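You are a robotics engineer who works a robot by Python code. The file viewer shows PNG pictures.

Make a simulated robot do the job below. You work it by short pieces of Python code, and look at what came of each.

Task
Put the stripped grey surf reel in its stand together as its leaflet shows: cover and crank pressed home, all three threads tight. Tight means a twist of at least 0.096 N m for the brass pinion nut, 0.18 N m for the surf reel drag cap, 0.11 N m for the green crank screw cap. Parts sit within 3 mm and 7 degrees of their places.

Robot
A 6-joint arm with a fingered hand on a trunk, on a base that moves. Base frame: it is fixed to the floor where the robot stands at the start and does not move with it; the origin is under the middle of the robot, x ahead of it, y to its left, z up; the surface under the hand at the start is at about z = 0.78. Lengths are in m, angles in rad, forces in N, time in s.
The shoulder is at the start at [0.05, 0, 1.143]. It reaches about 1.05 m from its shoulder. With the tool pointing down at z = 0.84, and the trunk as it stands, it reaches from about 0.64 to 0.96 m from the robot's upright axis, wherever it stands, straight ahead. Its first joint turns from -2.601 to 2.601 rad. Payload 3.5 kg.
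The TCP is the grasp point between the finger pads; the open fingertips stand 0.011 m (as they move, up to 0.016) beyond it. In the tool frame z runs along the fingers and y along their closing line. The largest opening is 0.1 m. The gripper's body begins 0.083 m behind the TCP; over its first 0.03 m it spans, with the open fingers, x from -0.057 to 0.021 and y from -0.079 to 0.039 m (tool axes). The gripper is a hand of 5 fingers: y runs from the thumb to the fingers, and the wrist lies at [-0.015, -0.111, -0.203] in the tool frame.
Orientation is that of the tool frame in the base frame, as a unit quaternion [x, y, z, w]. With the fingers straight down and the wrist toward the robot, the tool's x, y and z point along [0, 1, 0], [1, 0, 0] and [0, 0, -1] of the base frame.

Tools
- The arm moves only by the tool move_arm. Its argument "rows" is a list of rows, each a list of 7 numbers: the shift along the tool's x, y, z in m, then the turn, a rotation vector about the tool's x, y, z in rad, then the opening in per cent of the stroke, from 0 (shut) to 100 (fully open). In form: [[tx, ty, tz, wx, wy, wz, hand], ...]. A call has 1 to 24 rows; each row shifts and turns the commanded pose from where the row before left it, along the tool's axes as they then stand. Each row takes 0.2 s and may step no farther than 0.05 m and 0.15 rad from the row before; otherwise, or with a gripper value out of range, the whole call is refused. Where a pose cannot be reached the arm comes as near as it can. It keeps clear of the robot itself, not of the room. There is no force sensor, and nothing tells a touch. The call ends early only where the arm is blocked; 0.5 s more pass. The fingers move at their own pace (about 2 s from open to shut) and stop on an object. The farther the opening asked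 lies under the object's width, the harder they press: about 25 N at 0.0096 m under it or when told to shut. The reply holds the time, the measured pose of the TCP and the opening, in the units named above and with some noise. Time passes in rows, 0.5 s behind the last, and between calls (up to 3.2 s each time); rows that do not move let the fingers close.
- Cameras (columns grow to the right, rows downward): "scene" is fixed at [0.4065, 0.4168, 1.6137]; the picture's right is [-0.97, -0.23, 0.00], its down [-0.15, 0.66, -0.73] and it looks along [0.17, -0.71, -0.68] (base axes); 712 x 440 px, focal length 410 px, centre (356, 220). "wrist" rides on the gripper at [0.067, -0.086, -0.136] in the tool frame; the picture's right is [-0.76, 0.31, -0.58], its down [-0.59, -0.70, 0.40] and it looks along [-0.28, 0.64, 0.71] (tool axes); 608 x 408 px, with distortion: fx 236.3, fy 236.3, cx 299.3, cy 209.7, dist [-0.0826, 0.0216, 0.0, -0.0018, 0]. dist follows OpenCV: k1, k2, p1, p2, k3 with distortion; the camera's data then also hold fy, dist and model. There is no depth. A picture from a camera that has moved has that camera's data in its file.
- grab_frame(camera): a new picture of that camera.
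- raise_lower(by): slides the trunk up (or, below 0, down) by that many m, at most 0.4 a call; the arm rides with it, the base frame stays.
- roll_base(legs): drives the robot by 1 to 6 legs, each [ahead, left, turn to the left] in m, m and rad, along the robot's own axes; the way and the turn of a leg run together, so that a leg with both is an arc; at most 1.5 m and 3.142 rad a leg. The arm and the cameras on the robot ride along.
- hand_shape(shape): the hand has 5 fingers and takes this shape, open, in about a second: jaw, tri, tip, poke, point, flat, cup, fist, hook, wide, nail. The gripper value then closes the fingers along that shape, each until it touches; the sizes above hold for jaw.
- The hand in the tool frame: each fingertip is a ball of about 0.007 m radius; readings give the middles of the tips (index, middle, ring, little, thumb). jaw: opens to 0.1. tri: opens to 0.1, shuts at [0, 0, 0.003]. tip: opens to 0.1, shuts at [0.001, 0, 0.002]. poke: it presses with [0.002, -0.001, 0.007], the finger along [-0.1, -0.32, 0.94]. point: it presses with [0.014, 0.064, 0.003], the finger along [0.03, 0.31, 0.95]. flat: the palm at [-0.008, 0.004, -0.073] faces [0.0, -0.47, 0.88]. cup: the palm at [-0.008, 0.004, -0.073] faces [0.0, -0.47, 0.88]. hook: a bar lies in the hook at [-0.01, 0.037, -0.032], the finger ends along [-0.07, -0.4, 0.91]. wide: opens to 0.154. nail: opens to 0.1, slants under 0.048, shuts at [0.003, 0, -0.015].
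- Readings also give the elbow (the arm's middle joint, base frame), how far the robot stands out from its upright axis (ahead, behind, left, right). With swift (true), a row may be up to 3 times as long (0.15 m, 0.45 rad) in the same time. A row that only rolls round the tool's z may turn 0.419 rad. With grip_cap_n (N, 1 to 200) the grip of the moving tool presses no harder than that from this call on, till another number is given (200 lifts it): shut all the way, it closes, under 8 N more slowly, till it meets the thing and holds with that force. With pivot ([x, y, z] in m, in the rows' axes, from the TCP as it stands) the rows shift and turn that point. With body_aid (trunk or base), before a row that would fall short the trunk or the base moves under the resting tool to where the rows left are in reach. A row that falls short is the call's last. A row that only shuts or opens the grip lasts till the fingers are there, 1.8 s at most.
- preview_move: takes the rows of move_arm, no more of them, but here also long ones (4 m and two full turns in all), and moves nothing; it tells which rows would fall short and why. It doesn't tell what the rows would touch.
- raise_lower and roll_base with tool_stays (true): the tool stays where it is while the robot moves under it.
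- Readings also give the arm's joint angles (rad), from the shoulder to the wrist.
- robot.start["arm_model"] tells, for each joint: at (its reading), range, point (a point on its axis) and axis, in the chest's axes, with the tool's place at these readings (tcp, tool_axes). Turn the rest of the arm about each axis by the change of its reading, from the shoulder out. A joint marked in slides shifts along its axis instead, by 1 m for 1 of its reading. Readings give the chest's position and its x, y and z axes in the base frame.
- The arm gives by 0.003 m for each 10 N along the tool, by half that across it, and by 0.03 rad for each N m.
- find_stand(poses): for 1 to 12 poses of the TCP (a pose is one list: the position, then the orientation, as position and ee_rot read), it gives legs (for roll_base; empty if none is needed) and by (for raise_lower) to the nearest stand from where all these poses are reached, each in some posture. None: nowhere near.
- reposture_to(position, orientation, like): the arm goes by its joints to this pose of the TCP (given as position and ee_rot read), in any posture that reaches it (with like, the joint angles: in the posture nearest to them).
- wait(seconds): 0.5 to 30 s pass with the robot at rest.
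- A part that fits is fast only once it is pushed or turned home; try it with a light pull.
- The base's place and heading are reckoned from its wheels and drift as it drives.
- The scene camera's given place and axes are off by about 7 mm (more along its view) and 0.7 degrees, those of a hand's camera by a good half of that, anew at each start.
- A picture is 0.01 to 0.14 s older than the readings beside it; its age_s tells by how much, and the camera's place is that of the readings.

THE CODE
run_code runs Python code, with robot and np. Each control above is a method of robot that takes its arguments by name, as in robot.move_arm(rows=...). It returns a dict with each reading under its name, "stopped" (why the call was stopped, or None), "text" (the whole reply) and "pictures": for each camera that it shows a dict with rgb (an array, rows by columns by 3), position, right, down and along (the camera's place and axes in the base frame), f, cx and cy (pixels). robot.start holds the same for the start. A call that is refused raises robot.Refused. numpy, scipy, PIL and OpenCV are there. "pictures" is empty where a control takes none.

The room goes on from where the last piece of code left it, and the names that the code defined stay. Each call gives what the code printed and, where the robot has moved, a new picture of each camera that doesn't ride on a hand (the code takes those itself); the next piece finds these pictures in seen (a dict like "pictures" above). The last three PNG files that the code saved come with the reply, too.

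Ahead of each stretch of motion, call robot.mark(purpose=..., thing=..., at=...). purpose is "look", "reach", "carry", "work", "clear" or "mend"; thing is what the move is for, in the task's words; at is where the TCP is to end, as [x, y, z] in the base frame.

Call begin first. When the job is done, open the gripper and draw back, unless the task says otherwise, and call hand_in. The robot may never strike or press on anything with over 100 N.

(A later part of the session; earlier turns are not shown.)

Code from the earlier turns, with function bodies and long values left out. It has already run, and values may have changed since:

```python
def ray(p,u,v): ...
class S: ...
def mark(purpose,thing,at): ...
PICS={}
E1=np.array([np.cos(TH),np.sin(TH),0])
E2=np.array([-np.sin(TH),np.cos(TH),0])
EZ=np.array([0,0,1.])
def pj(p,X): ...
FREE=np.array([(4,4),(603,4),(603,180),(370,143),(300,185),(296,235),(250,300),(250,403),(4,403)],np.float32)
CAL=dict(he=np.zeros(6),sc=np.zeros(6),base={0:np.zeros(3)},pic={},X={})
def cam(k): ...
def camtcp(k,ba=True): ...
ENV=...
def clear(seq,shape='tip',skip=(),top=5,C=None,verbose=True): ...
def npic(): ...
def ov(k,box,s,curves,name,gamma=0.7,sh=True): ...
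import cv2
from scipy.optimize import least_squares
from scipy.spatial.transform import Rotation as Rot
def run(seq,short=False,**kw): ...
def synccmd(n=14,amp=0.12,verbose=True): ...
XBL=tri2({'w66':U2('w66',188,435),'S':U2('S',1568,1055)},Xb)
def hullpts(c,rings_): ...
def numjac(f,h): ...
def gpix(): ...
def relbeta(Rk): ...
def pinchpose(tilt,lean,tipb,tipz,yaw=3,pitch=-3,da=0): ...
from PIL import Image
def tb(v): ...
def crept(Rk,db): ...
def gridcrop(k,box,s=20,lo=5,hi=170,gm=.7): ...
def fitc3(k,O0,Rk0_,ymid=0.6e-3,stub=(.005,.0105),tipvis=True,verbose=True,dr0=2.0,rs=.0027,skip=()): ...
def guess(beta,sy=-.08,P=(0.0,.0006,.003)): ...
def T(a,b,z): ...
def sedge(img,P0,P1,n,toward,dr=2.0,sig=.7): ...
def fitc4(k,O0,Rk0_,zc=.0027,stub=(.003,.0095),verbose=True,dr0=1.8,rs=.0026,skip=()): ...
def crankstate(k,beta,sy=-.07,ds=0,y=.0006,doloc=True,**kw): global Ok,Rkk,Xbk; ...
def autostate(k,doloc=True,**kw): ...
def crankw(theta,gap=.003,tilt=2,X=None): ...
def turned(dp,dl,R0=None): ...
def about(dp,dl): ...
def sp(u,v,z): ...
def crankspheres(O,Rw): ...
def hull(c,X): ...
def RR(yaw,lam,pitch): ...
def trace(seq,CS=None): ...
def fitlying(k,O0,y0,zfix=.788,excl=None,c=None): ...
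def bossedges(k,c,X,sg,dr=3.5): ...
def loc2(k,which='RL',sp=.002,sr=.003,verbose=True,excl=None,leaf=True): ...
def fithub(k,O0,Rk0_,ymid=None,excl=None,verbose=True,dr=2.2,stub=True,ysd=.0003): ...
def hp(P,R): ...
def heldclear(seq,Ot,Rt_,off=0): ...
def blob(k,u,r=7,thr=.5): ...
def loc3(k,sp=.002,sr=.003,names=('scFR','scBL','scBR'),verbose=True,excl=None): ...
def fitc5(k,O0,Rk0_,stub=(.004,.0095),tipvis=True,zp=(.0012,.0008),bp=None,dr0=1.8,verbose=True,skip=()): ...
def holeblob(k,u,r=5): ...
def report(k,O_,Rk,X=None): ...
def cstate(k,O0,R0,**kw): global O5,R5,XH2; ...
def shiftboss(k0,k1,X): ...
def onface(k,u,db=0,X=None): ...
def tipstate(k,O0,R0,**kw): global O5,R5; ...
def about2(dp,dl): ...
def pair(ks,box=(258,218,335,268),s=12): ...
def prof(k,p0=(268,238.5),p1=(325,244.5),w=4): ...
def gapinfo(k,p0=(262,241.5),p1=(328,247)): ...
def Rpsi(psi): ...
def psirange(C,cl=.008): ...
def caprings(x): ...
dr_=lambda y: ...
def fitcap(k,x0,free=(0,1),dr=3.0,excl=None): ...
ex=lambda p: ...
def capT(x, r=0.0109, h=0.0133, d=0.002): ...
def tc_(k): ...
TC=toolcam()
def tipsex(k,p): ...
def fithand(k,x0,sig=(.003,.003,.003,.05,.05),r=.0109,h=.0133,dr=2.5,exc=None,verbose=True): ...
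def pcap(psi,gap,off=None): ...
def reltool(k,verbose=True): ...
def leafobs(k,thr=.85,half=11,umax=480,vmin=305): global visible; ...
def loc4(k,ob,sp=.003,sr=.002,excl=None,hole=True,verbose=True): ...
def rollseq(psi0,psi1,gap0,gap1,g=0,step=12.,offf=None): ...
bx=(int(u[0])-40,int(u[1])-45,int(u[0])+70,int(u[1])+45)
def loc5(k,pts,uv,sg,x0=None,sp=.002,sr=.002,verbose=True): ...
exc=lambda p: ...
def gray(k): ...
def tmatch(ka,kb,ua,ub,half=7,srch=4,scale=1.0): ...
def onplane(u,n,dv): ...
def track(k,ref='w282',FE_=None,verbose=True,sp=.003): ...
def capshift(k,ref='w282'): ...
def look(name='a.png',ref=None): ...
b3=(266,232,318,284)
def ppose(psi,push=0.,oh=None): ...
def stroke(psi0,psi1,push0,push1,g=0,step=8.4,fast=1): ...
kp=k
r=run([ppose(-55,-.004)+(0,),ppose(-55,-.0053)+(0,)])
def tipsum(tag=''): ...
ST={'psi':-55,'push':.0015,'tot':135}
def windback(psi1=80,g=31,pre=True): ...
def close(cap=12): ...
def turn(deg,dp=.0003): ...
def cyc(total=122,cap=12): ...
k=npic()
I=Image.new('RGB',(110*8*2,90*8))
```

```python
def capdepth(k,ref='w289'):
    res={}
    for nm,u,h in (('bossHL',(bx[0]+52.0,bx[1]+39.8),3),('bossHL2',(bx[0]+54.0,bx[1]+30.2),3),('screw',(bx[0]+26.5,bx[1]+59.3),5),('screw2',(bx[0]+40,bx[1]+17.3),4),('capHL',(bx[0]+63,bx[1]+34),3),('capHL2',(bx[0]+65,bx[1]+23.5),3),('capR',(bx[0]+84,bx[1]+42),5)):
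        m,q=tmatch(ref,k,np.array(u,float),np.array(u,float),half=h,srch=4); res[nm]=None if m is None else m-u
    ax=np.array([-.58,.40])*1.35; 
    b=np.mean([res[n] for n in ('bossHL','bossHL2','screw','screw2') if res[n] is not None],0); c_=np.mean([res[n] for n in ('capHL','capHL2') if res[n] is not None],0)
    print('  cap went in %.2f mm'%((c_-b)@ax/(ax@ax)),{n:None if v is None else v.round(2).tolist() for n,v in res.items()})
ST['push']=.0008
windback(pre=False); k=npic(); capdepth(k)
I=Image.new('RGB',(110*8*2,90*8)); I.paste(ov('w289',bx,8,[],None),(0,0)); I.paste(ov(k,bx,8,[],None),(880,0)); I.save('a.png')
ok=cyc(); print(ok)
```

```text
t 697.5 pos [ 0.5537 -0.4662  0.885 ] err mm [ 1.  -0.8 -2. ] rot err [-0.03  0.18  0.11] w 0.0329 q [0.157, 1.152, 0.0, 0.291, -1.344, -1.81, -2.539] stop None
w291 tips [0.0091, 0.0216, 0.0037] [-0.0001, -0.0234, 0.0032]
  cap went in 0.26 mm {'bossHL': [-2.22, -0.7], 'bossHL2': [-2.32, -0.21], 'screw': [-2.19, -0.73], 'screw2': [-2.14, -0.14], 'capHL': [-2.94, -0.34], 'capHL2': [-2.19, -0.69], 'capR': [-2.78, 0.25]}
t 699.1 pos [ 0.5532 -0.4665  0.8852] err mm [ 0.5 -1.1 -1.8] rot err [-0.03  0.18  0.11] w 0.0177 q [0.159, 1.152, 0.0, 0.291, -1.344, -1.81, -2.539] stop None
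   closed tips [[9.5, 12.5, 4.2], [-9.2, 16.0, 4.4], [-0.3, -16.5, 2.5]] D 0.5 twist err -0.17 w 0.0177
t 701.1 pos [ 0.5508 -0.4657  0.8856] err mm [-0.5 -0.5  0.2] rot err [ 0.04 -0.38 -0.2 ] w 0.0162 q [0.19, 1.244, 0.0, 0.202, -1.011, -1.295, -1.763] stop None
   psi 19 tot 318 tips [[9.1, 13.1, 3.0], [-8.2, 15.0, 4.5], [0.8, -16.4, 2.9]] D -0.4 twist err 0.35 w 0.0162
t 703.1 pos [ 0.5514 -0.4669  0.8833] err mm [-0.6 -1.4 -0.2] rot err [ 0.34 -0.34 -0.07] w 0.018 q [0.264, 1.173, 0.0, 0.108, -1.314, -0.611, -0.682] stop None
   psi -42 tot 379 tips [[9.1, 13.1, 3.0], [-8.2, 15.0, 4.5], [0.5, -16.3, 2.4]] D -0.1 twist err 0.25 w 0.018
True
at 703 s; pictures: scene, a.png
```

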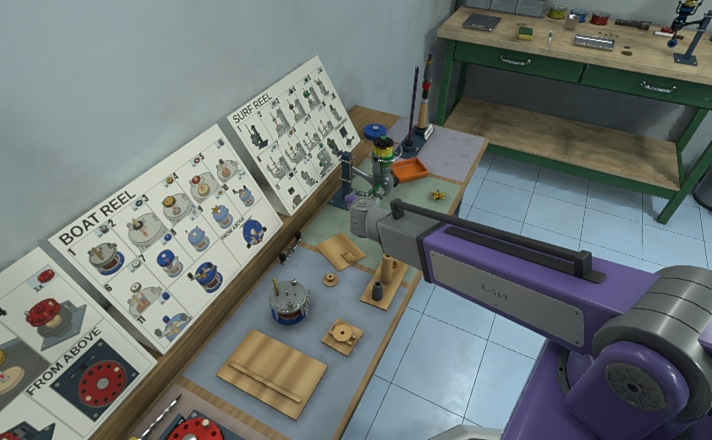

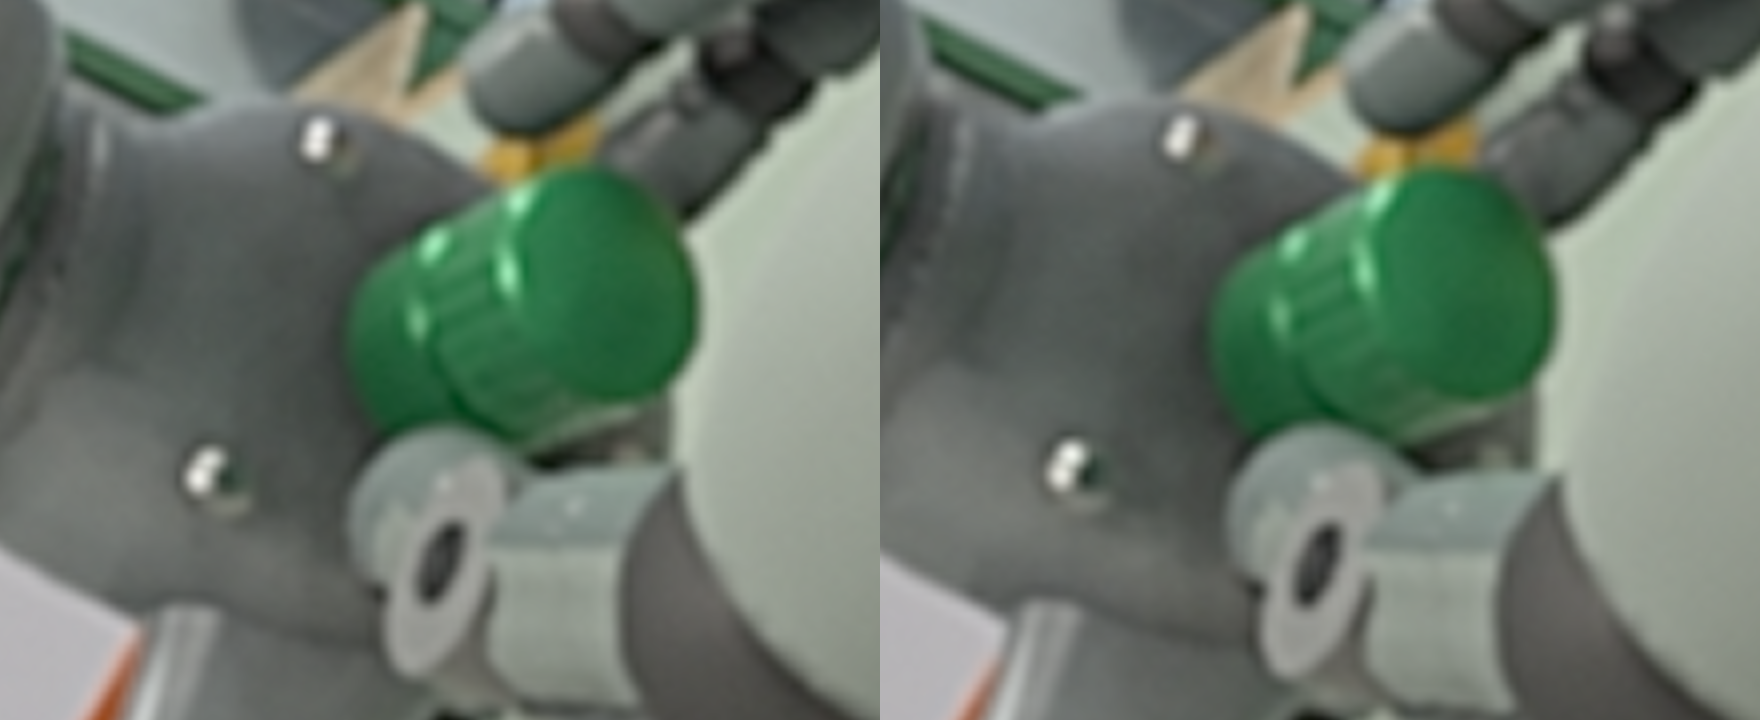

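```python
for i in range(2):
    windback(pre=False); k=npic(); capdepth(k); kopen=k
    ok=cyc(); print(ok)
    if not ok: break
k=npic()
I=Image.new('RGB',(110*8*2,90*8)); I.paste(ov(kopen,bx,8,[],None),(0,0)); I.paste(ov(k,bx,8,[],None),(880,0)); I.save('a.png')
```

```text
t 707.6 pos [ 0.5538 -0.4682  0.885 ] err mm [ 1.2 -2.6 -2. ] rot err [ 0.28 -0.09  0.26] w 0.0317 q [0.159, 1.152, 0.0, 0.293, -1.34, -1.805, -2.541] stop None
w292 tips [0.0096, 0.0216, 0.004] [0.0002, -0.0248, 0.0028]
  cap went in -0.04 mm {'bossHL': [-3.05, -3.23], 'bossHL2': [-3.29, -2.77], 'screw': [-3.4, -2.98], 'screw2': [-3.06, -2.89], 'capHL': None, 'capHL2': [-3.33, -3.22], 'capR': [-3.78, -2.1]}
t 709.4 pos [ 0.5535 -0.4683  0.8855] err mm [ 0.9 -2.7 -1.5] rot err [ 0.22 -0.14  0.19] w 0.0183 q [0.159, 1.154, 0.0, 0.293, -1.339, -1.805, -2.538] stop None
   closed tips [[9.1, 16.0, 4.1], [-9.4, 17.0, 4.1], [-0.1, -15.2, 1.8]] D -0.1 twist err 0.09 w 0.0183
t 711.5 pos [ 0.5526 -0.467   0.8851] err mm [ 1.3 -1.6 -0.3] rot err [ 0.   -0.14 -0.1 ] w 0.0175 q [0.19, 1.244, 0.0, 0.202, -1.014, -1.292, -1.766] stop None
   psi 19 tot 440 tips [[9.0, 14.3, 3.8], [-8.7, 14.8, 3.3], [0.0, -15.3, 3.4]] D 0.2 twist err 0.14 w 0.0175
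t 713.6 pos [ 0.552  -0.4665  0.8846] err mm [ 0.1 -0.8  1.1] rot err [ 0.04 -0.3  -0.18] w 0.0169 q [0.264, 1.173, 0.0, 0.108, -1.319, -0.614, -0.681] stop None
   psi -42 tot 501 tips [[8.4, 14.6, 3.9], [-8.6, 13.7, 3.1], [0.2, -17.7, 3.4]] D -0.3 twist err 0.28 w 0.0169
True
t 718.1 pos [ 0.5535 -0.4669  0.8856] err mm [ 1.  -1.1 -1.4] rot err [ 0.22 -0.14  0.19] w 0.0302 q [0.159, 1.154, 0.0, 0.293, -1.34, -1.806, -2.541] stop None
w293 tips [0.0086, 0.0216, 0.0037] [-0.0002, -0.0243, 0.0029]
  cap went in 0.80 mm {'bossHL': [-1.68, -2.96], 'bossHL2': [-2.14, -2.75], 'screw': [-1.93, -3.28], 'screw2': [-1.81, -2.94], 'capHL': [-2.82, -2.69], 'capHL2': [-2.52, -2.85], 'capR': [-2.78, -2.2]}
t 719.9 pos [ 0.553  -0.4673  0.886 ] err mm [ 0.5 -1.5 -1. ] rot err [-0.01 -0.23  0.06] w 0.0176 q [0.159, 1.154, 0.0, 0.293, -1.34, -1.806, -2.538] stop None
   closed tips [[9.3, 15.1, 3.7], [-8.6, 16.6, 4.4], [-0.6, -13.3, 2.1]] D 0.9 twist err 0.23 w 0.0176
t 721.9 pos [ 0.5514 -0.4671  0.8844] err mm [ 0.2 -1.4 -1. ] rot err [-0.11  0.05 -0.41] w 0.0164 q [0.19, 1.244, 0.0, 0.204, -1.014, -1.299, -1.765] stop None
   psi 19 tot 562 tips [[9.4, 13.6, 4.7], [-8.6, 14.6, 3.4], [0.9, -16.3, 3.1]] D -0.5 twist err -0.02 w 0.0164
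t 724.1 pos [ 0.5512 -0.4672  0.8813] err mm [-0.7 -1.2 -2.2] rot err [ 0.02 -0.17 -0.09] w 0.0166 q [0.264, 1.171, 0.0, 0.108, -1.328, -0.611, -0.674] stop None
   psi -42 tot 623 tips [[8.7, 13.3, 2.8], [-8.2, 14.9, 2.8], [-1.1, -16.7, 2.5]] D 1.3 twist err 0.16 w 0.0166
True
w294 tips [0.0087, 0.0133, 0.0028] [-0.0011, -0.0167, 0.0025]
at 724 s; pictures: scene, a.png
```

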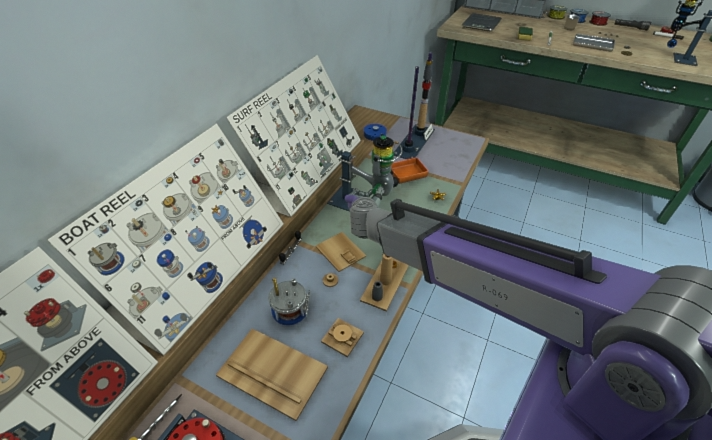

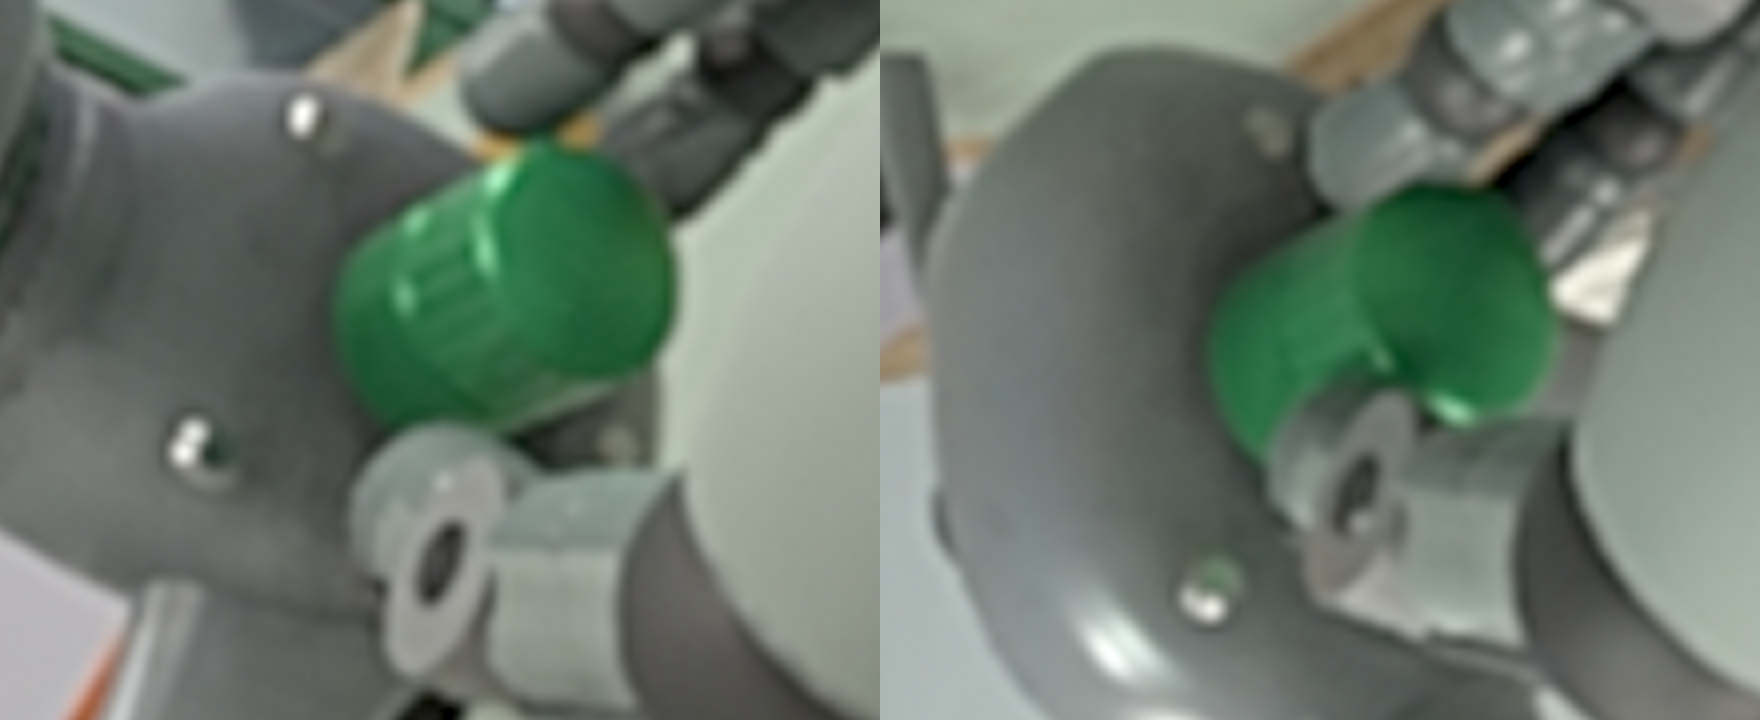

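```python
ST['push']=.0008
for i in range(2):
    windback(pre=False); k=npic(); capdepth(k,'w293'); kopen=k
    ok=cyc(); print(ok)
    if not ok: break
k=npic()
I=Image.new('RGB',(110*8*2,90*8)); I.paste(ov(kopen,bx,8,[],None),(0,0)); I.paste(ov(k,bx,8,[],None),(880,0)); I.save('a.png')
```

```text
t 728.5 pos [ 0.5548 -0.467   0.8843] err mm [ 2.1 -1.6 -2.7] rot err [ 0.05 -0.18  0.13] w 0.0304 q [0.157, 1.152, 0.0, 0.293, -1.339, -1.806, -2.536] stop None
w295 tips [0.0094, 0.0218, 0.0038] [-0.0002, -0.0239, 0.003]
  cap went in 0.37 mm {'bossHL': [-1.71, -0.3], 'bossHL2': [-1.48, -0.73], 'screw': [-1.72, -0.17], 'screw2': [-1.67, -0.37], 'capHL': [-1.94, -0.26], 'capHL2': [-2.01, -0.23], 'capR': [-1.72, -0.82]}
t 730.1 pos [ 0.5554 -0.4681  0.8831] err mm [ 2.7 -2.7 -3.9] rot err [-0.01 -0.12  0.17] w 0.0179 q [0.159, 1.152, 0.0, 0.293, -1.34, -1.806, -2.536] stop None
   closed tips [[9.2, 15.1, 3.8], [-9.3, 17.6, 2.6], [0.1, -13.4, 1.9]] D -0.1 twist err 0.11 w 0.0179
t 732.3 pos [ 0.5529 -0.4662  0.8849] err mm [ 1.6 -1.1 -0.5] rot err [-0.1  -0.28 -0.1 ] w 0.0146 q [0.19, 1.243, 0.0, 0.204, -1.014, -1.292, -1.765] stop None
   psi 19 tot 684 tips [[8.7, 14.1, 3.7], [-8.9, 14.7, 3.5], [-0.1, -16.2, 3.0]] D -0.0 twist err 0.29 w 0.0146
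t 734.3 pos [ 0.5524 -0.4677  0.8815] err mm [ 0.4 -2.3 -2. ] rot err [ 0.1  -0.02 -0.25] w 0.0146 q [0.262, 1.171, 0.0, 0.11, -1.321, -0.62, -0.681] stop None
   psi -42 tot 745 tips [[9.1, 12.1, 3.5], [-8.9, 14.7, 3.5], [-5.2, -17.4, 2.6]] D 5.3 twist err -0.00 w 0.0146
False
w296 tips [0.0091, 0.0121, 0.0035] [-0.0052, -0.0174, 0.0026]
at 734 s; pictures: scene, a.png
```

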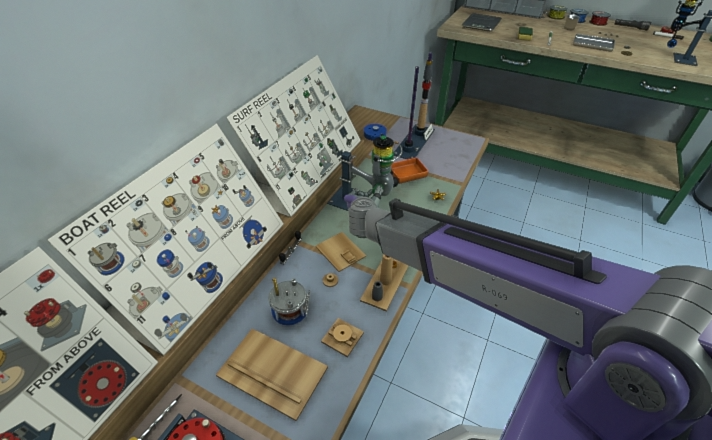

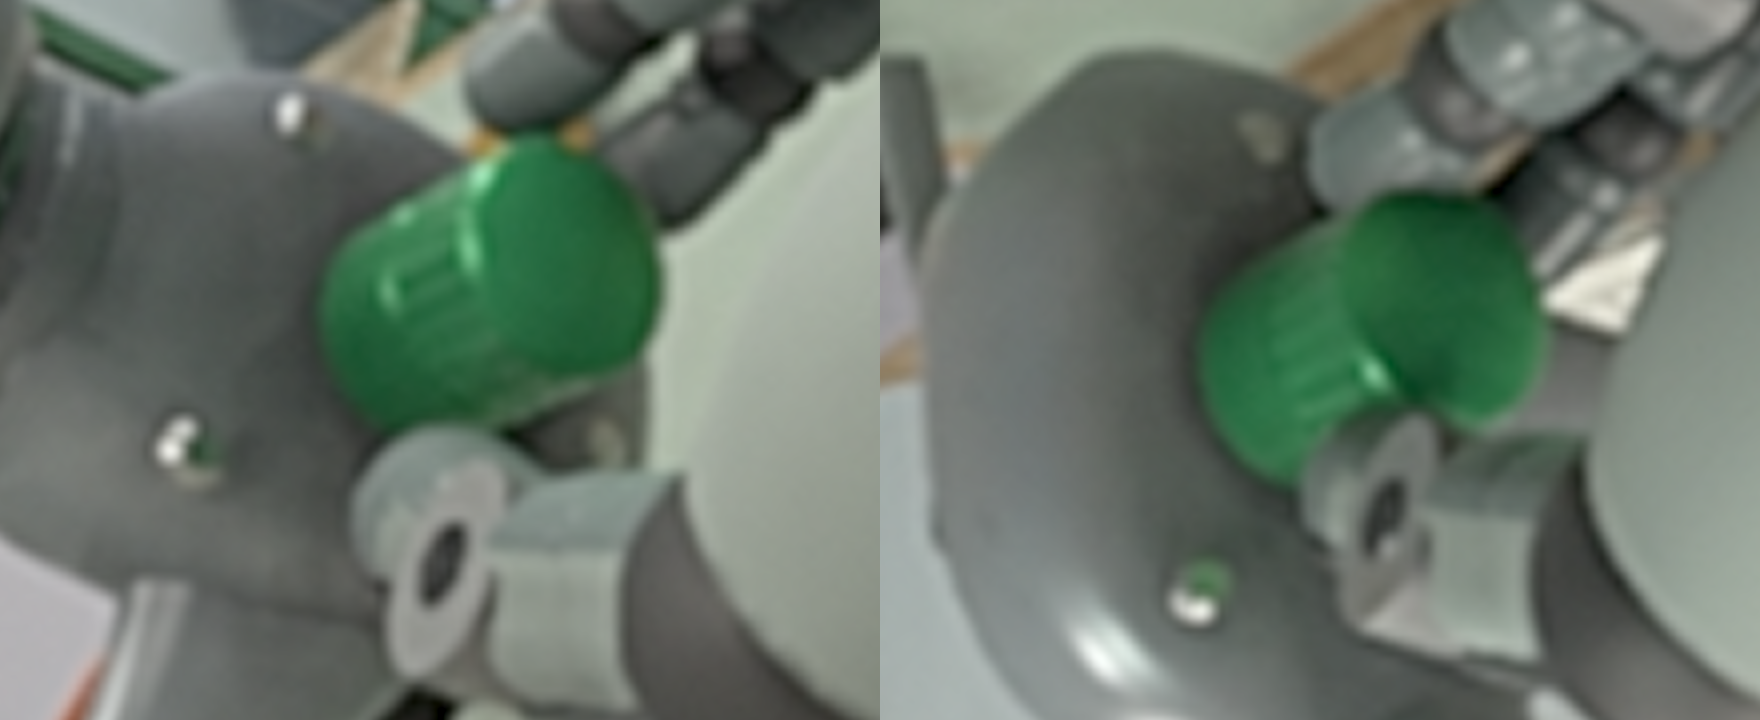

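```python
def farrot(ka,kb,verbose=True):
    A=gray(ka).mean(2).astype(np.uint8); B=gray(kb).mean(2).astype(np.uint8)
    m=np.zeros(A.shape,np.uint8); cv2.fillPoly(m,[FREE.reshape(-1,2).astype(np.int32)],255); m=cv2.erode(m,np.ones((17,17),np.uint8)); m[:10]=0;m[-10:]=0;m[:,:10]=0
    P_=cv2.goodFeaturesToTrack(A,120,.02,9,mask=m).reshape(-1,2); ca=cam(ka); cb=dict(ca); U=[];V=[];Z=[]
    for u in P_:
        mm,q=tmatch(ka,kb,u,u,half=6,srch=4)
        if mm is None or q<.95: continue
        d=ray(ca,*u); t=2.5
        for s_ in np.arange(.03,.8,.004):
            X=ca['position']+d*s_; A_=np.array([[X@E1,X@E2,X[2]]])
            if min(ENV[n](A_)[0] for n in ENV)<0 : t=s_; break
        U.append(ca['position']+d*t); V.append(mm); Z.append(t)
    U=np.array(U);V=np.array(V); p0,R0=camtcp(ka)
    def f(x):
        Q=Rot.from_rotvec(R0@x[3:]).as_matrix(); c=dict(ca); c['position']=p0+R0@x[:3]+Q@(ca['position']-p0)
        for a in ('right','down','along'): c[a]=Q@ca[a]
        return np.r_[((pj(c,U)-V)/.15).ravel(),x[:3]/.004]
    s=least_squares(f,np.zeros(6),jac=numjac(f,np.array([5e-5]*3+[2e-4]*3)),loss='soft_l1',x_scale=.001); cov=np.linalg.inv(s.jac.T@s.jac)
    if verbose: print(ka,'->',kb,len(U),'rms %.2f'%(s.fun[:-3].std()*.15),'shift mm',(s.x[:3]*1e3).round(2),'rot deg',np.degrees(s.x[3:]).round(3),'sd',np.degrees(np.sqrt(np.diag(cov))[3:]).round(3),'=> twist %.2f Nm'%(s.x[5]/.03))
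    return s.x
kl=k; CAL['pic'][kl]=np.zeros(6)
mark('reach','green crank screw cap',ppose(25,ST['push'])[0])
run([(S.p,S.R,31)]); tipsum('open')
k=npic(); CAL['pic'][k]=np.zeros(6); x=farrot(kl,k)
I=Image.new('RGB',(110*8*2,90*8)); I.paste(ov(kl,bx,8,[],None),(0,0)); I.paste(ov(k,bx,8,[],None),(880,0)); I.save('a.png')
Image.fromarray(np.clip(PICS[k]['rgb'],0,255).astype(np.uint8)).resize((1216,816),Image.BICUBIC).save('b.png')
```

```text
t 735.9 pos [ 0.5546 -0.4659  0.8795] err mm [ 2.6 -0.5 -4. ] rot err [-0.07  0.07 -0.24] w 0.0331 q [0.26, 1.169, 0.0, 0.112, -1.328, -0.618, -0.674] stop None
   open tips [[7.9, 23.5, 3.4], [-8.6, 23.2, 3.3], [0.5, -24.0, 1.9]] D -0.8 twist err -0.06 w 0.0331
w297 tips [0.0079, 0.0235, 0.0034] [0.0005, -0.024, 0.0019]
w296 -> w297 84 rms 0.45 shift mm [-0.13  2.87 -0.72] rot deg [-0.092 -0.29   0.023] sd [0.005 0.006 0.019] => twist 0.01 Nm
at 736 s; pictures: scene, a.png, b.png
```

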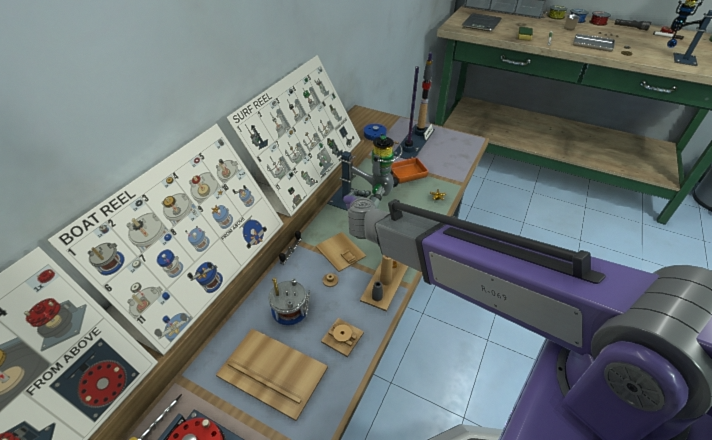

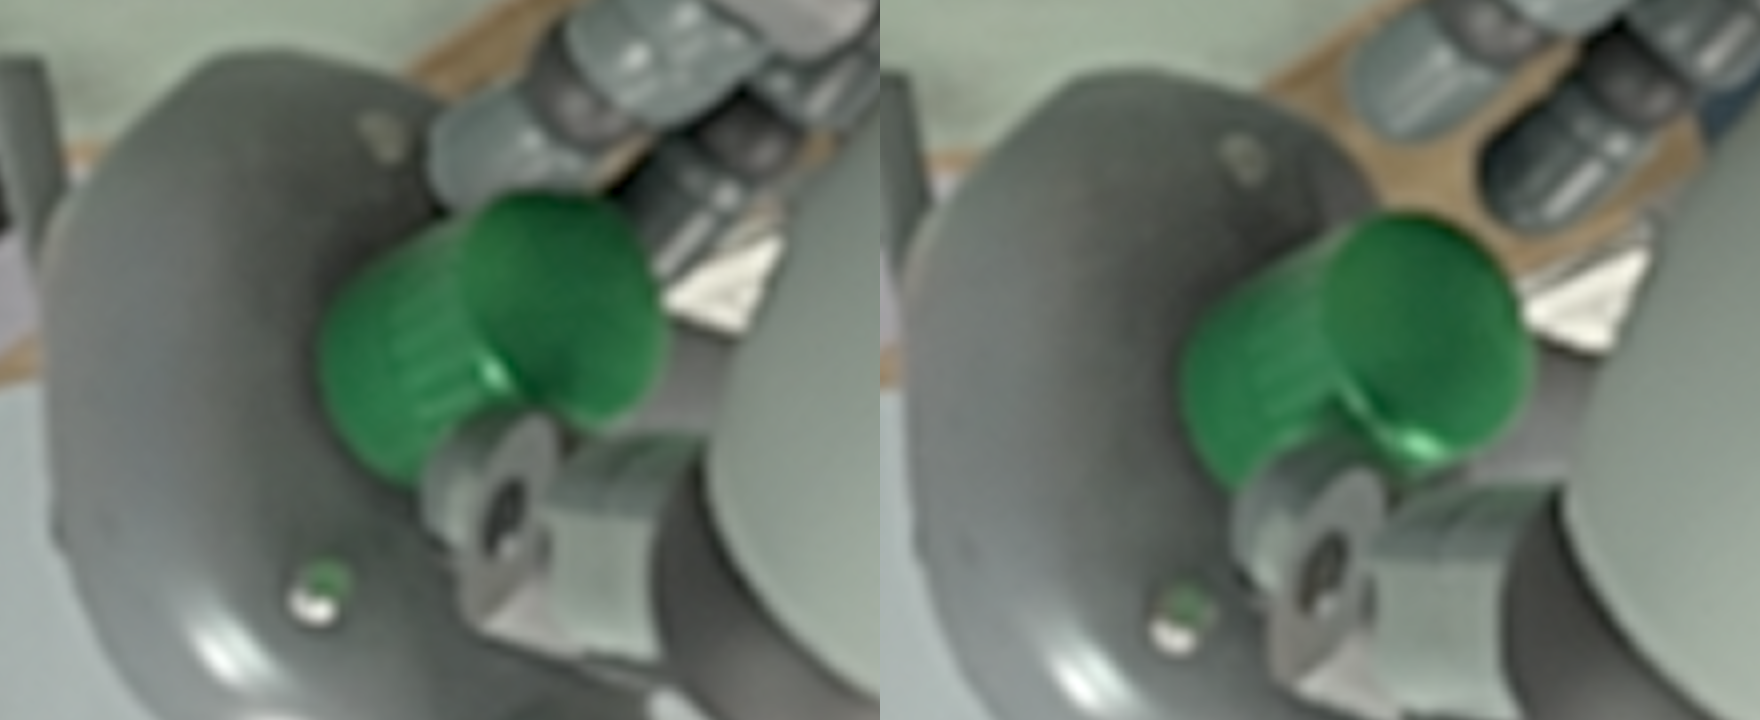

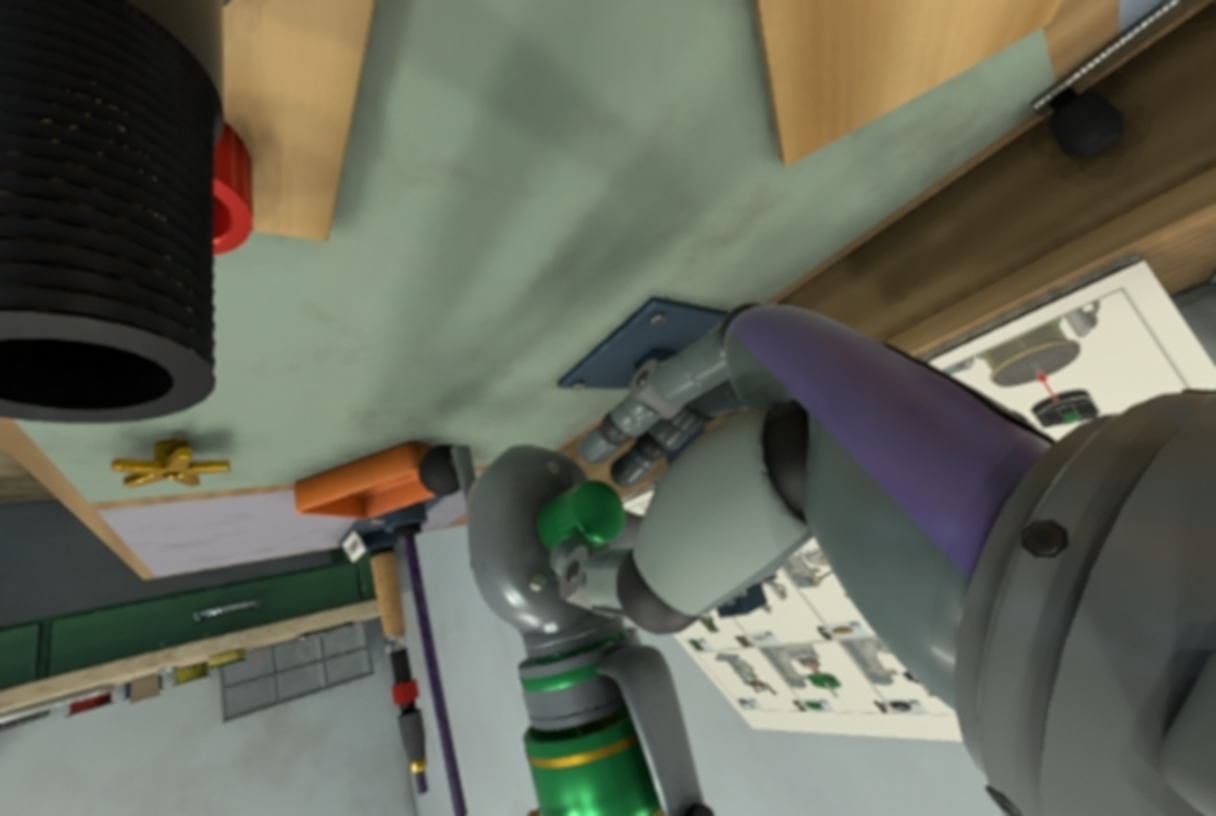

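```python
mark('reach','green crank screw cap',ppose(35,ST['push'])[0])
run(stroke(ST['psi'],35,ST['push'],.0006,g=31)); ST['psi']=35; ST['push']=.0006
k=npic(); CAL['pic'][k]=np.zeros(6); kb4=k
def capin(k):
    # seated cap + boss as one body in the tool frame; depth fixed by the reported pose
    p_,R_=camtcp(k,False); d=R_.T@(XBL-p_); x=np.r_[d[:2],d[2]+.0005,0,0]
    exc=lambda p: tipsex(k,p) or p[0]<289
    x,e=fithand(k,x,sig=(.004,.004,.0012,1e-4,1e-4),dr=4,exc=exc); print('  hole by readings',(d*1e3).round(1)); return x,e
x,e=capin(k)
ov(k,bx,12,[hullpts(TC,capT(x))[:,0,:],e],'a.png')
```

```text
t 738.3 pos [ 0.5539 -0.4677  0.8829] err mm [ 2.3 -2.8 -3.1] rot err [ 0.3  -0.1  -0.09] w 0.0331 q [0.176, 1.232, 0.0, 0.234, -1.056, -1.459, -1.965] stop None
w298 tips [0.0079, 0.0235, 0.0034] [0.0005, -0.024, 0.0019]
w298 bottom [ 4.3 -1.5  7.9] tilt [0. 0.] rms 0.48 mean 0.17 27
  hole by readings [ 4.1  0.6 11.8]
at 738 s; pictures: scene, a.png
```

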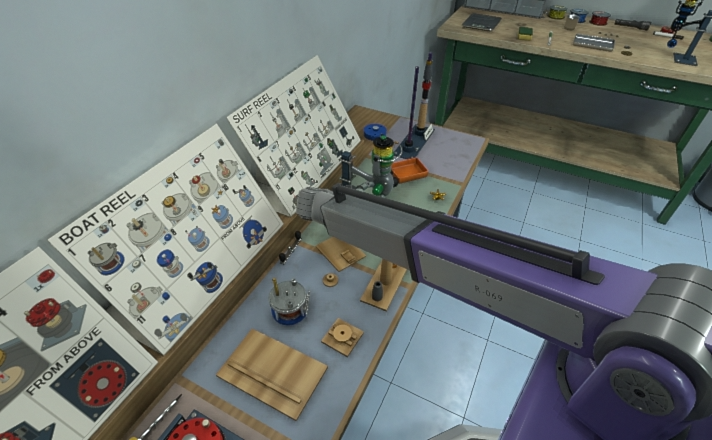

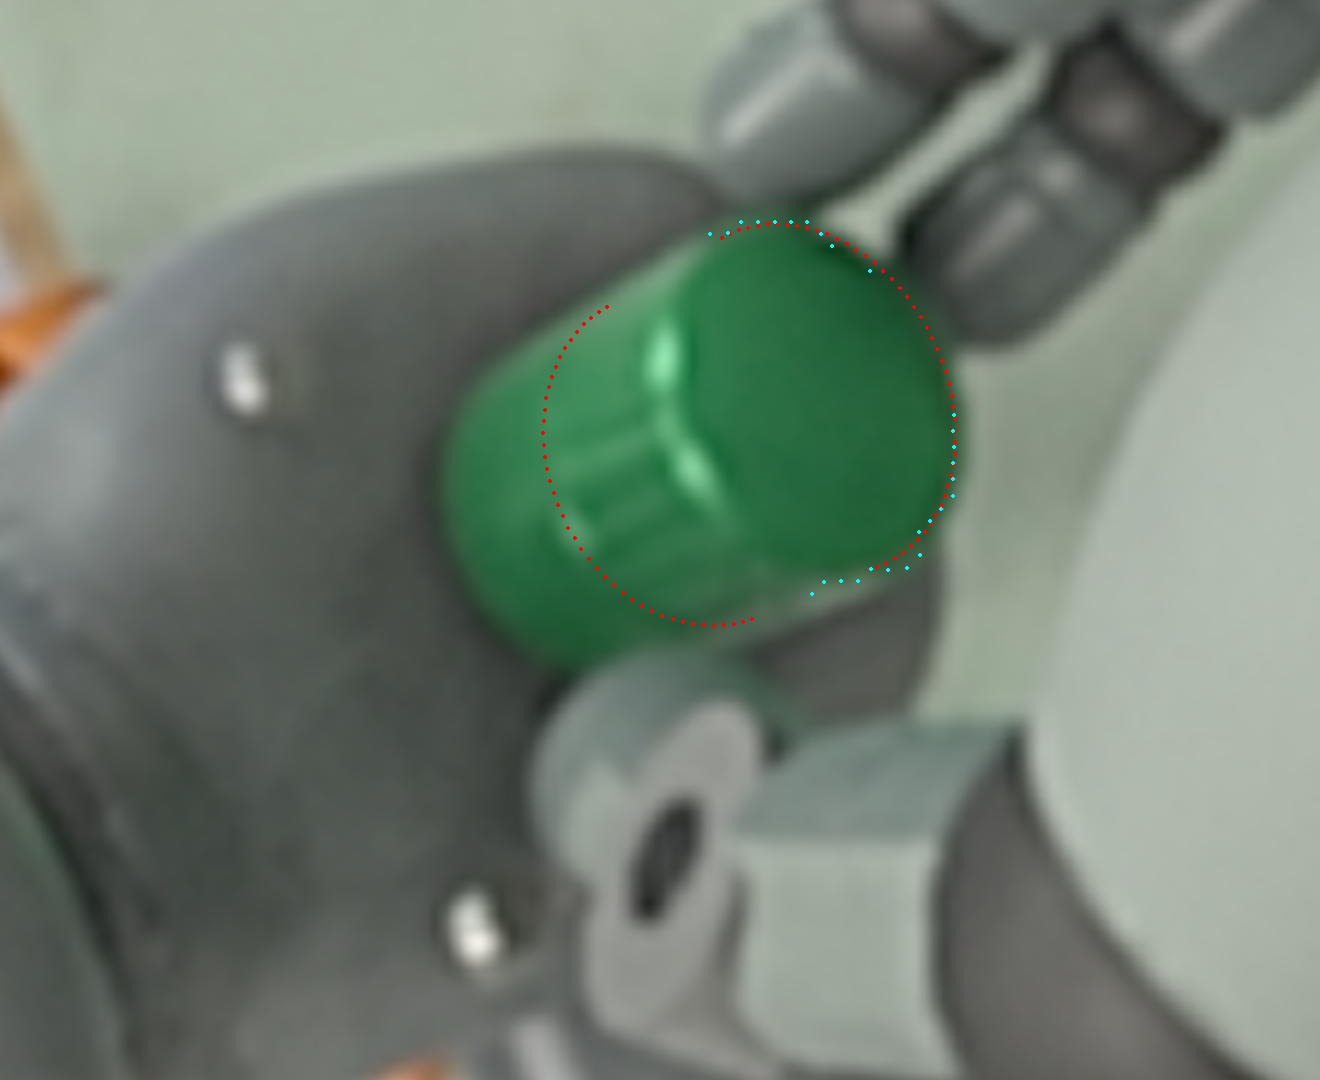

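```python
pp,RR=synccmd()
print(S.R.T@(pp-S.p)*1e3, S.R.T@(np.array(S.last['position'])-S.p)*1e3)
```

```text
n 14 rms mm 0.1 dp mm [ 2.9 -3.2 -3. ] dR deg [-0.04 -0.23  0.05]
[-4.6653  0.3966  2.3863] [-4.1667  0.8348  2.176 ]
at 738 s; pictures: scene
```

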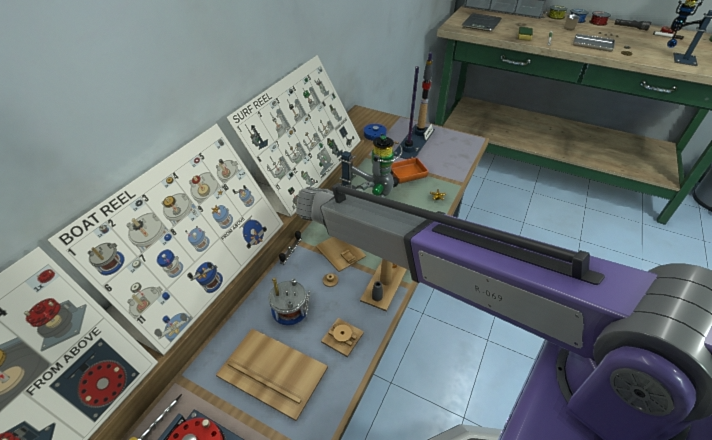

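```python
S.p,S.R=pp.copy(),RR.copy()
PC=S.p+S.R@np.array([.0032,0.,-.0007]); OH=np.array([-.0015,0,0.]); ST['push']=0.
p,R=ppose(35,0.)
mark('work','green crank screw cap',ppose(8,0.)[0])
run([((S.p+p)/2,R,29),(p,R,27),(p,R,0),(p,R,0),(p,R,0),(p,R,0),(p,R,0),(p,R,0)],grip_cap_n=25); D0=tipsum('closed')
k=npic(); CAL['pic'][k]=np.zeros(6); kc=k
I=Image.new('RGB',(110*8*2,90*8)); I.paste(ov(kb4,bx,8,[],None),(0,0)); I.paste(ov(k,bx,8,[],None),(880,0)); I.save('a.png')
```

```text
t 740.8 pos [ 0.5492 -0.4653  0.886 ] err mm [-1.7  1.2  0.3] rot err [ 0.09  0.33 -0.09] w 0.0112 q [0.176, 1.23, 0.0, 0.23, -1.063, -1.464, -1.965] stop None
   closed tips [[9.0, 10.6, 3.5], [-9.6, 15.7, 3.9], [-0.1, -15.3, 2.3]] D -0.2 twist err -0.35 w 0.0112
w299 tips [0.009, 0.0106, 0.0035] [-0.0001, -0.0153, 0.0023]
at 741 s; pictures: scene, a.png
```

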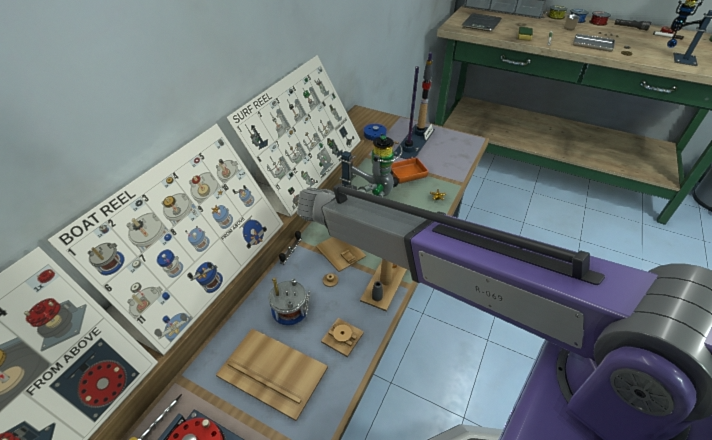

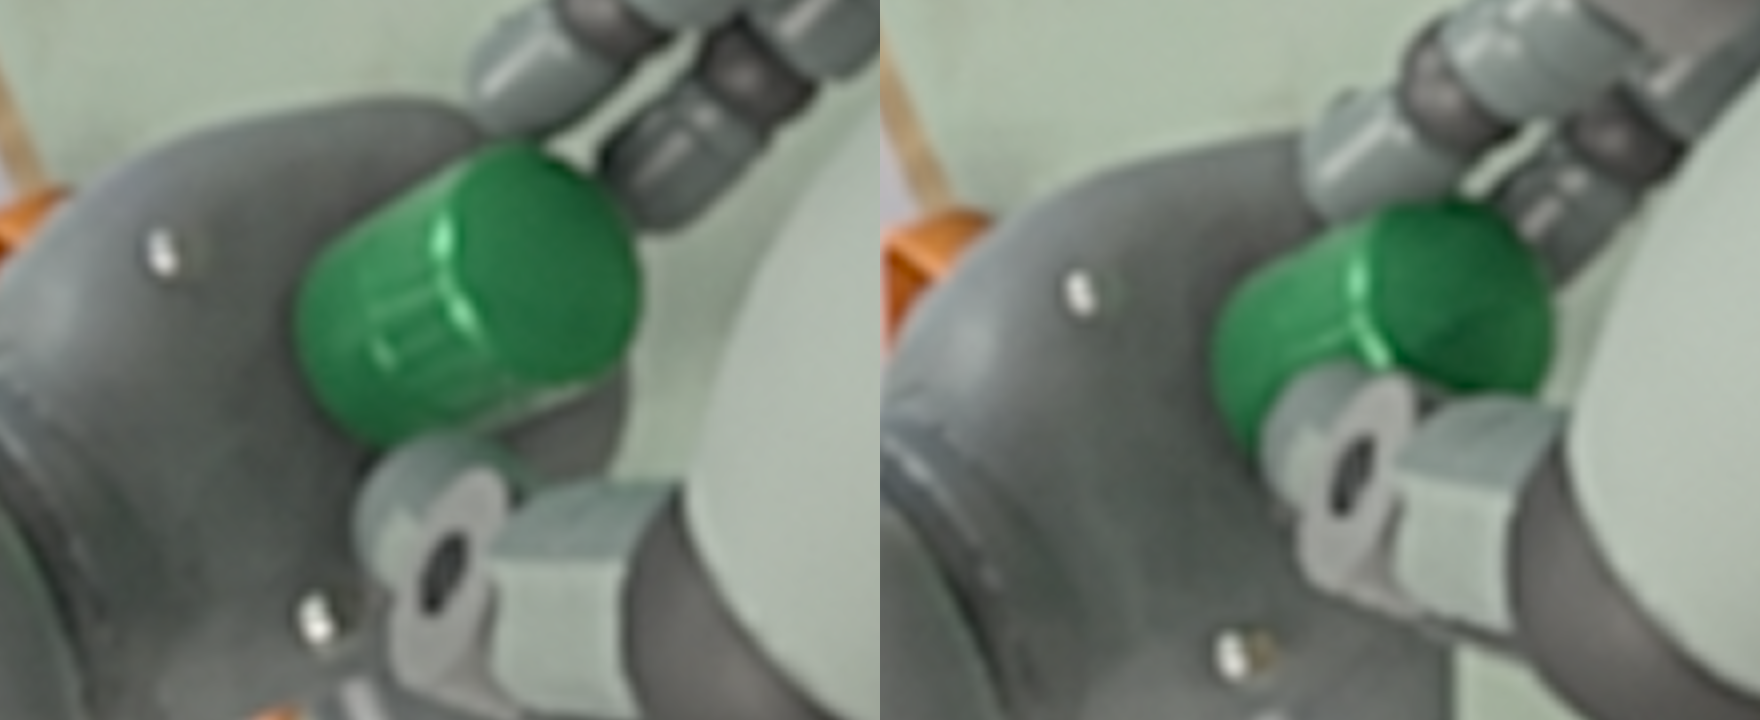

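```python
def tight(psi0,psi1,s0,s1,step=2.5):
    n=int(np.ceil(abs(psi1-psi0)/step)); out=[]
    for i in range(1,n+1):
        t=i/n; p,R=ppose(psi0+(psi1-psi0)*t,0.); out.append((p-R[:,0]*(s0+(s1-s0)*t),R,0))
    return out
run(tight(35,15,0,.0025)); ST['psi']=15; tipsum('psi 15')
print('err tool',(S.R.T@(np.array(S.last['position'])-S.p)*1e3).round(1))
k=npic(); CAL['pic'][k]=np.zeros(6); kt1=k
I=Image.new('RGB',(110*8*2,90*8)); I.paste(ov(kc,bx,8,[],None),(0,0)); I.paste(ov(k,bx,8,[],None),(880,0)); I.save('a.png')
```

```text
t 743.0 pos [ 0.5479 -0.4657  0.8867] err mm [-5.1  1.4  2.2] rot err [ 0.21  0.22 -0.71] w 0.0092 q [0.194, 1.248, 0.0, 0.195, -1.002, -1.262, -1.719] stop None
   psi 15 tips [[8.6, 9.1, 3.1], [-14.2, 15.1, 3.5], [-4.2, -15.4, 2.9]] D 1.4 twist err -0.26 w 0.0092
err tool [ 5.7 -0.7 -0.1]
w300 tips [0.0086, 0.0091, 0.0031] [-0.0042, -0.0154, 0.0029]
at 743 s; pictures: scene, a.png
```

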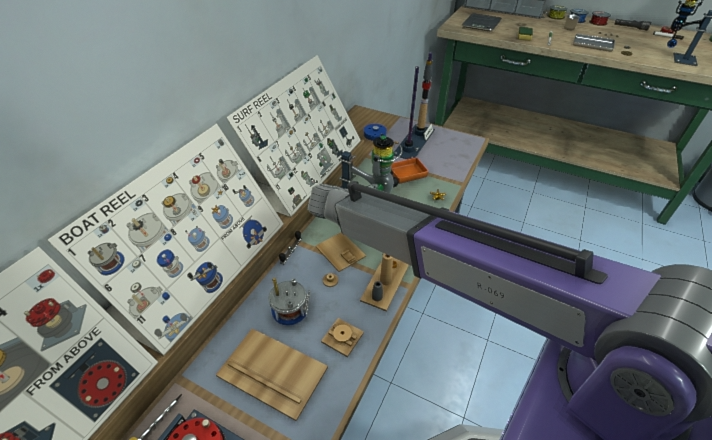

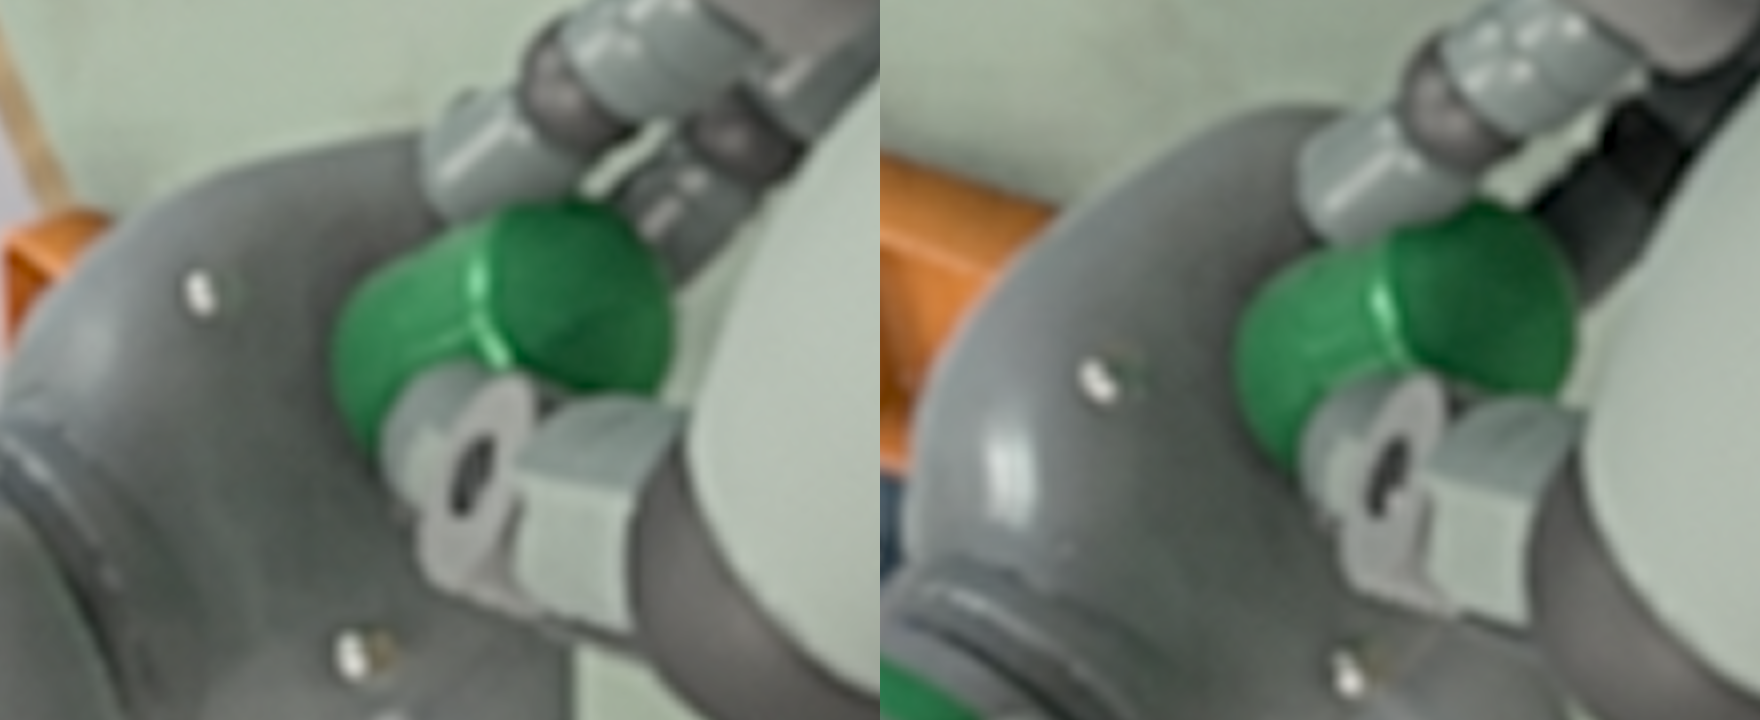

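```python
run([(S.p,S.R,31)]); tipsum('open'); print('err tool',(S.R.T@(np.array(S.last['position'])-S.p)*1e3).round(1))
k=npic(); CAL['pic'][k]=np.zeros(6); ko1=k; x=farrot(kt1,k)
pp,RR=synccmd()
x,e=capin(k)
I=Image.new('RGB',(110*8*2,90*8)); I.paste(ov(kt1,bx,8,[],None),(0,0)); I.paste(ov(k,bx,8,[hullpts(TC,capT(x))[:,0,:]],None),(880,0)); I.save('a.png')
def unroll(k,x,a0=-150,a1=40):
    p_,R_=camtcp(k,False); A=np.radians(np.arange(a0,a1,.25)); Z=np.arange(0,.0135,.0001)
    out=np.zeros((len(Z),len(A),3),np.float32); im=gray(k)
    psi=np.degrees(np.arctan2(-R_[:,1]@E1,-R_[:,1]@EZ)); th=A+np.radians(psi-25)
    P_=np.stack([x[0]+.0109*np.cos(th)[None]+0*Z[:,None],x[1]+.0109*np.sin(th)[None]+0*Z[:,None],x[2]-Z[:,None]+0*th[None]],-1)
    uv=pj(TC,P_.reshape(-1,3)).reshape(len(Z),len(A),2).astype(np.float32)
    return cv2.remap(im,uv[...,0],uv[...,1],cv2.INTER_CUBIC),psi
xb4,_=capin(kb4)
U0,ps0=unroll(kb4,xb4); U1,ps1=unroll(k,x); print(ps0,ps1)
def enh(U):
    g=U[...,1]; g=g/cv2.GaussianBlur(g,(0,0),30); return np.clip((g-.8)/.4*255,0,255).astype(np.uint8)
Image.fromarray(np.vstack([enh(U0),np.zeros((6,U0.shape[1]),np.uint8),enh(U1)])).resize((1520,552)).save('b.png')
```

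```text
t 744.7 pos [ 0.5521 -0.465   0.8851] err mm [-0.9  2.   0.6] rot err [ 0.18 -0.03 -0.13] w 0.032 q [0.194, 1.248, 0.0, 0.197, -1.004, -1.253, -1.717] stop None
   open tips [[9.5, 23.4, 3.8], [-8.8, 23.0, 3.9], [0.3, -23.6, 3.0]] D 0.0 twist err -0.01 w 0.032
err tool [ 1.5 -0.2 -1.7]
w301 tips [0.0095, 0.0234, 0.0038] [0.0003, -0.0236, 0.003]
w300 -> w301 57 rms 0.52 shift mm [-5.29 -1.13 -1.99] rot deg [ 0.094 -0.427  0.319] sd [0.01  0.01  0.014] => twist 0.19 Nm
n 14 rms mm 0.13 dp mm [-0.2  0.2 -0.1] dR deg [-0.01  0.07 -0.05]
w301 bottom [ 2.9 -2.   7.8] tilt [-0. -0.] rms 0.34 mean 0.25 16
  hole by readings [ 2.7  1.2 10.8]
w298 bottom [ 4.3 -1.5  7.9] tilt [0. 0.] rms 0.48 mean 0.17 27
  hole by readings [ 4.1  0.6 11.8]
34.9499806660555 14.951855576648997
at 745 s; pictures: scene, a.png, b.png
```

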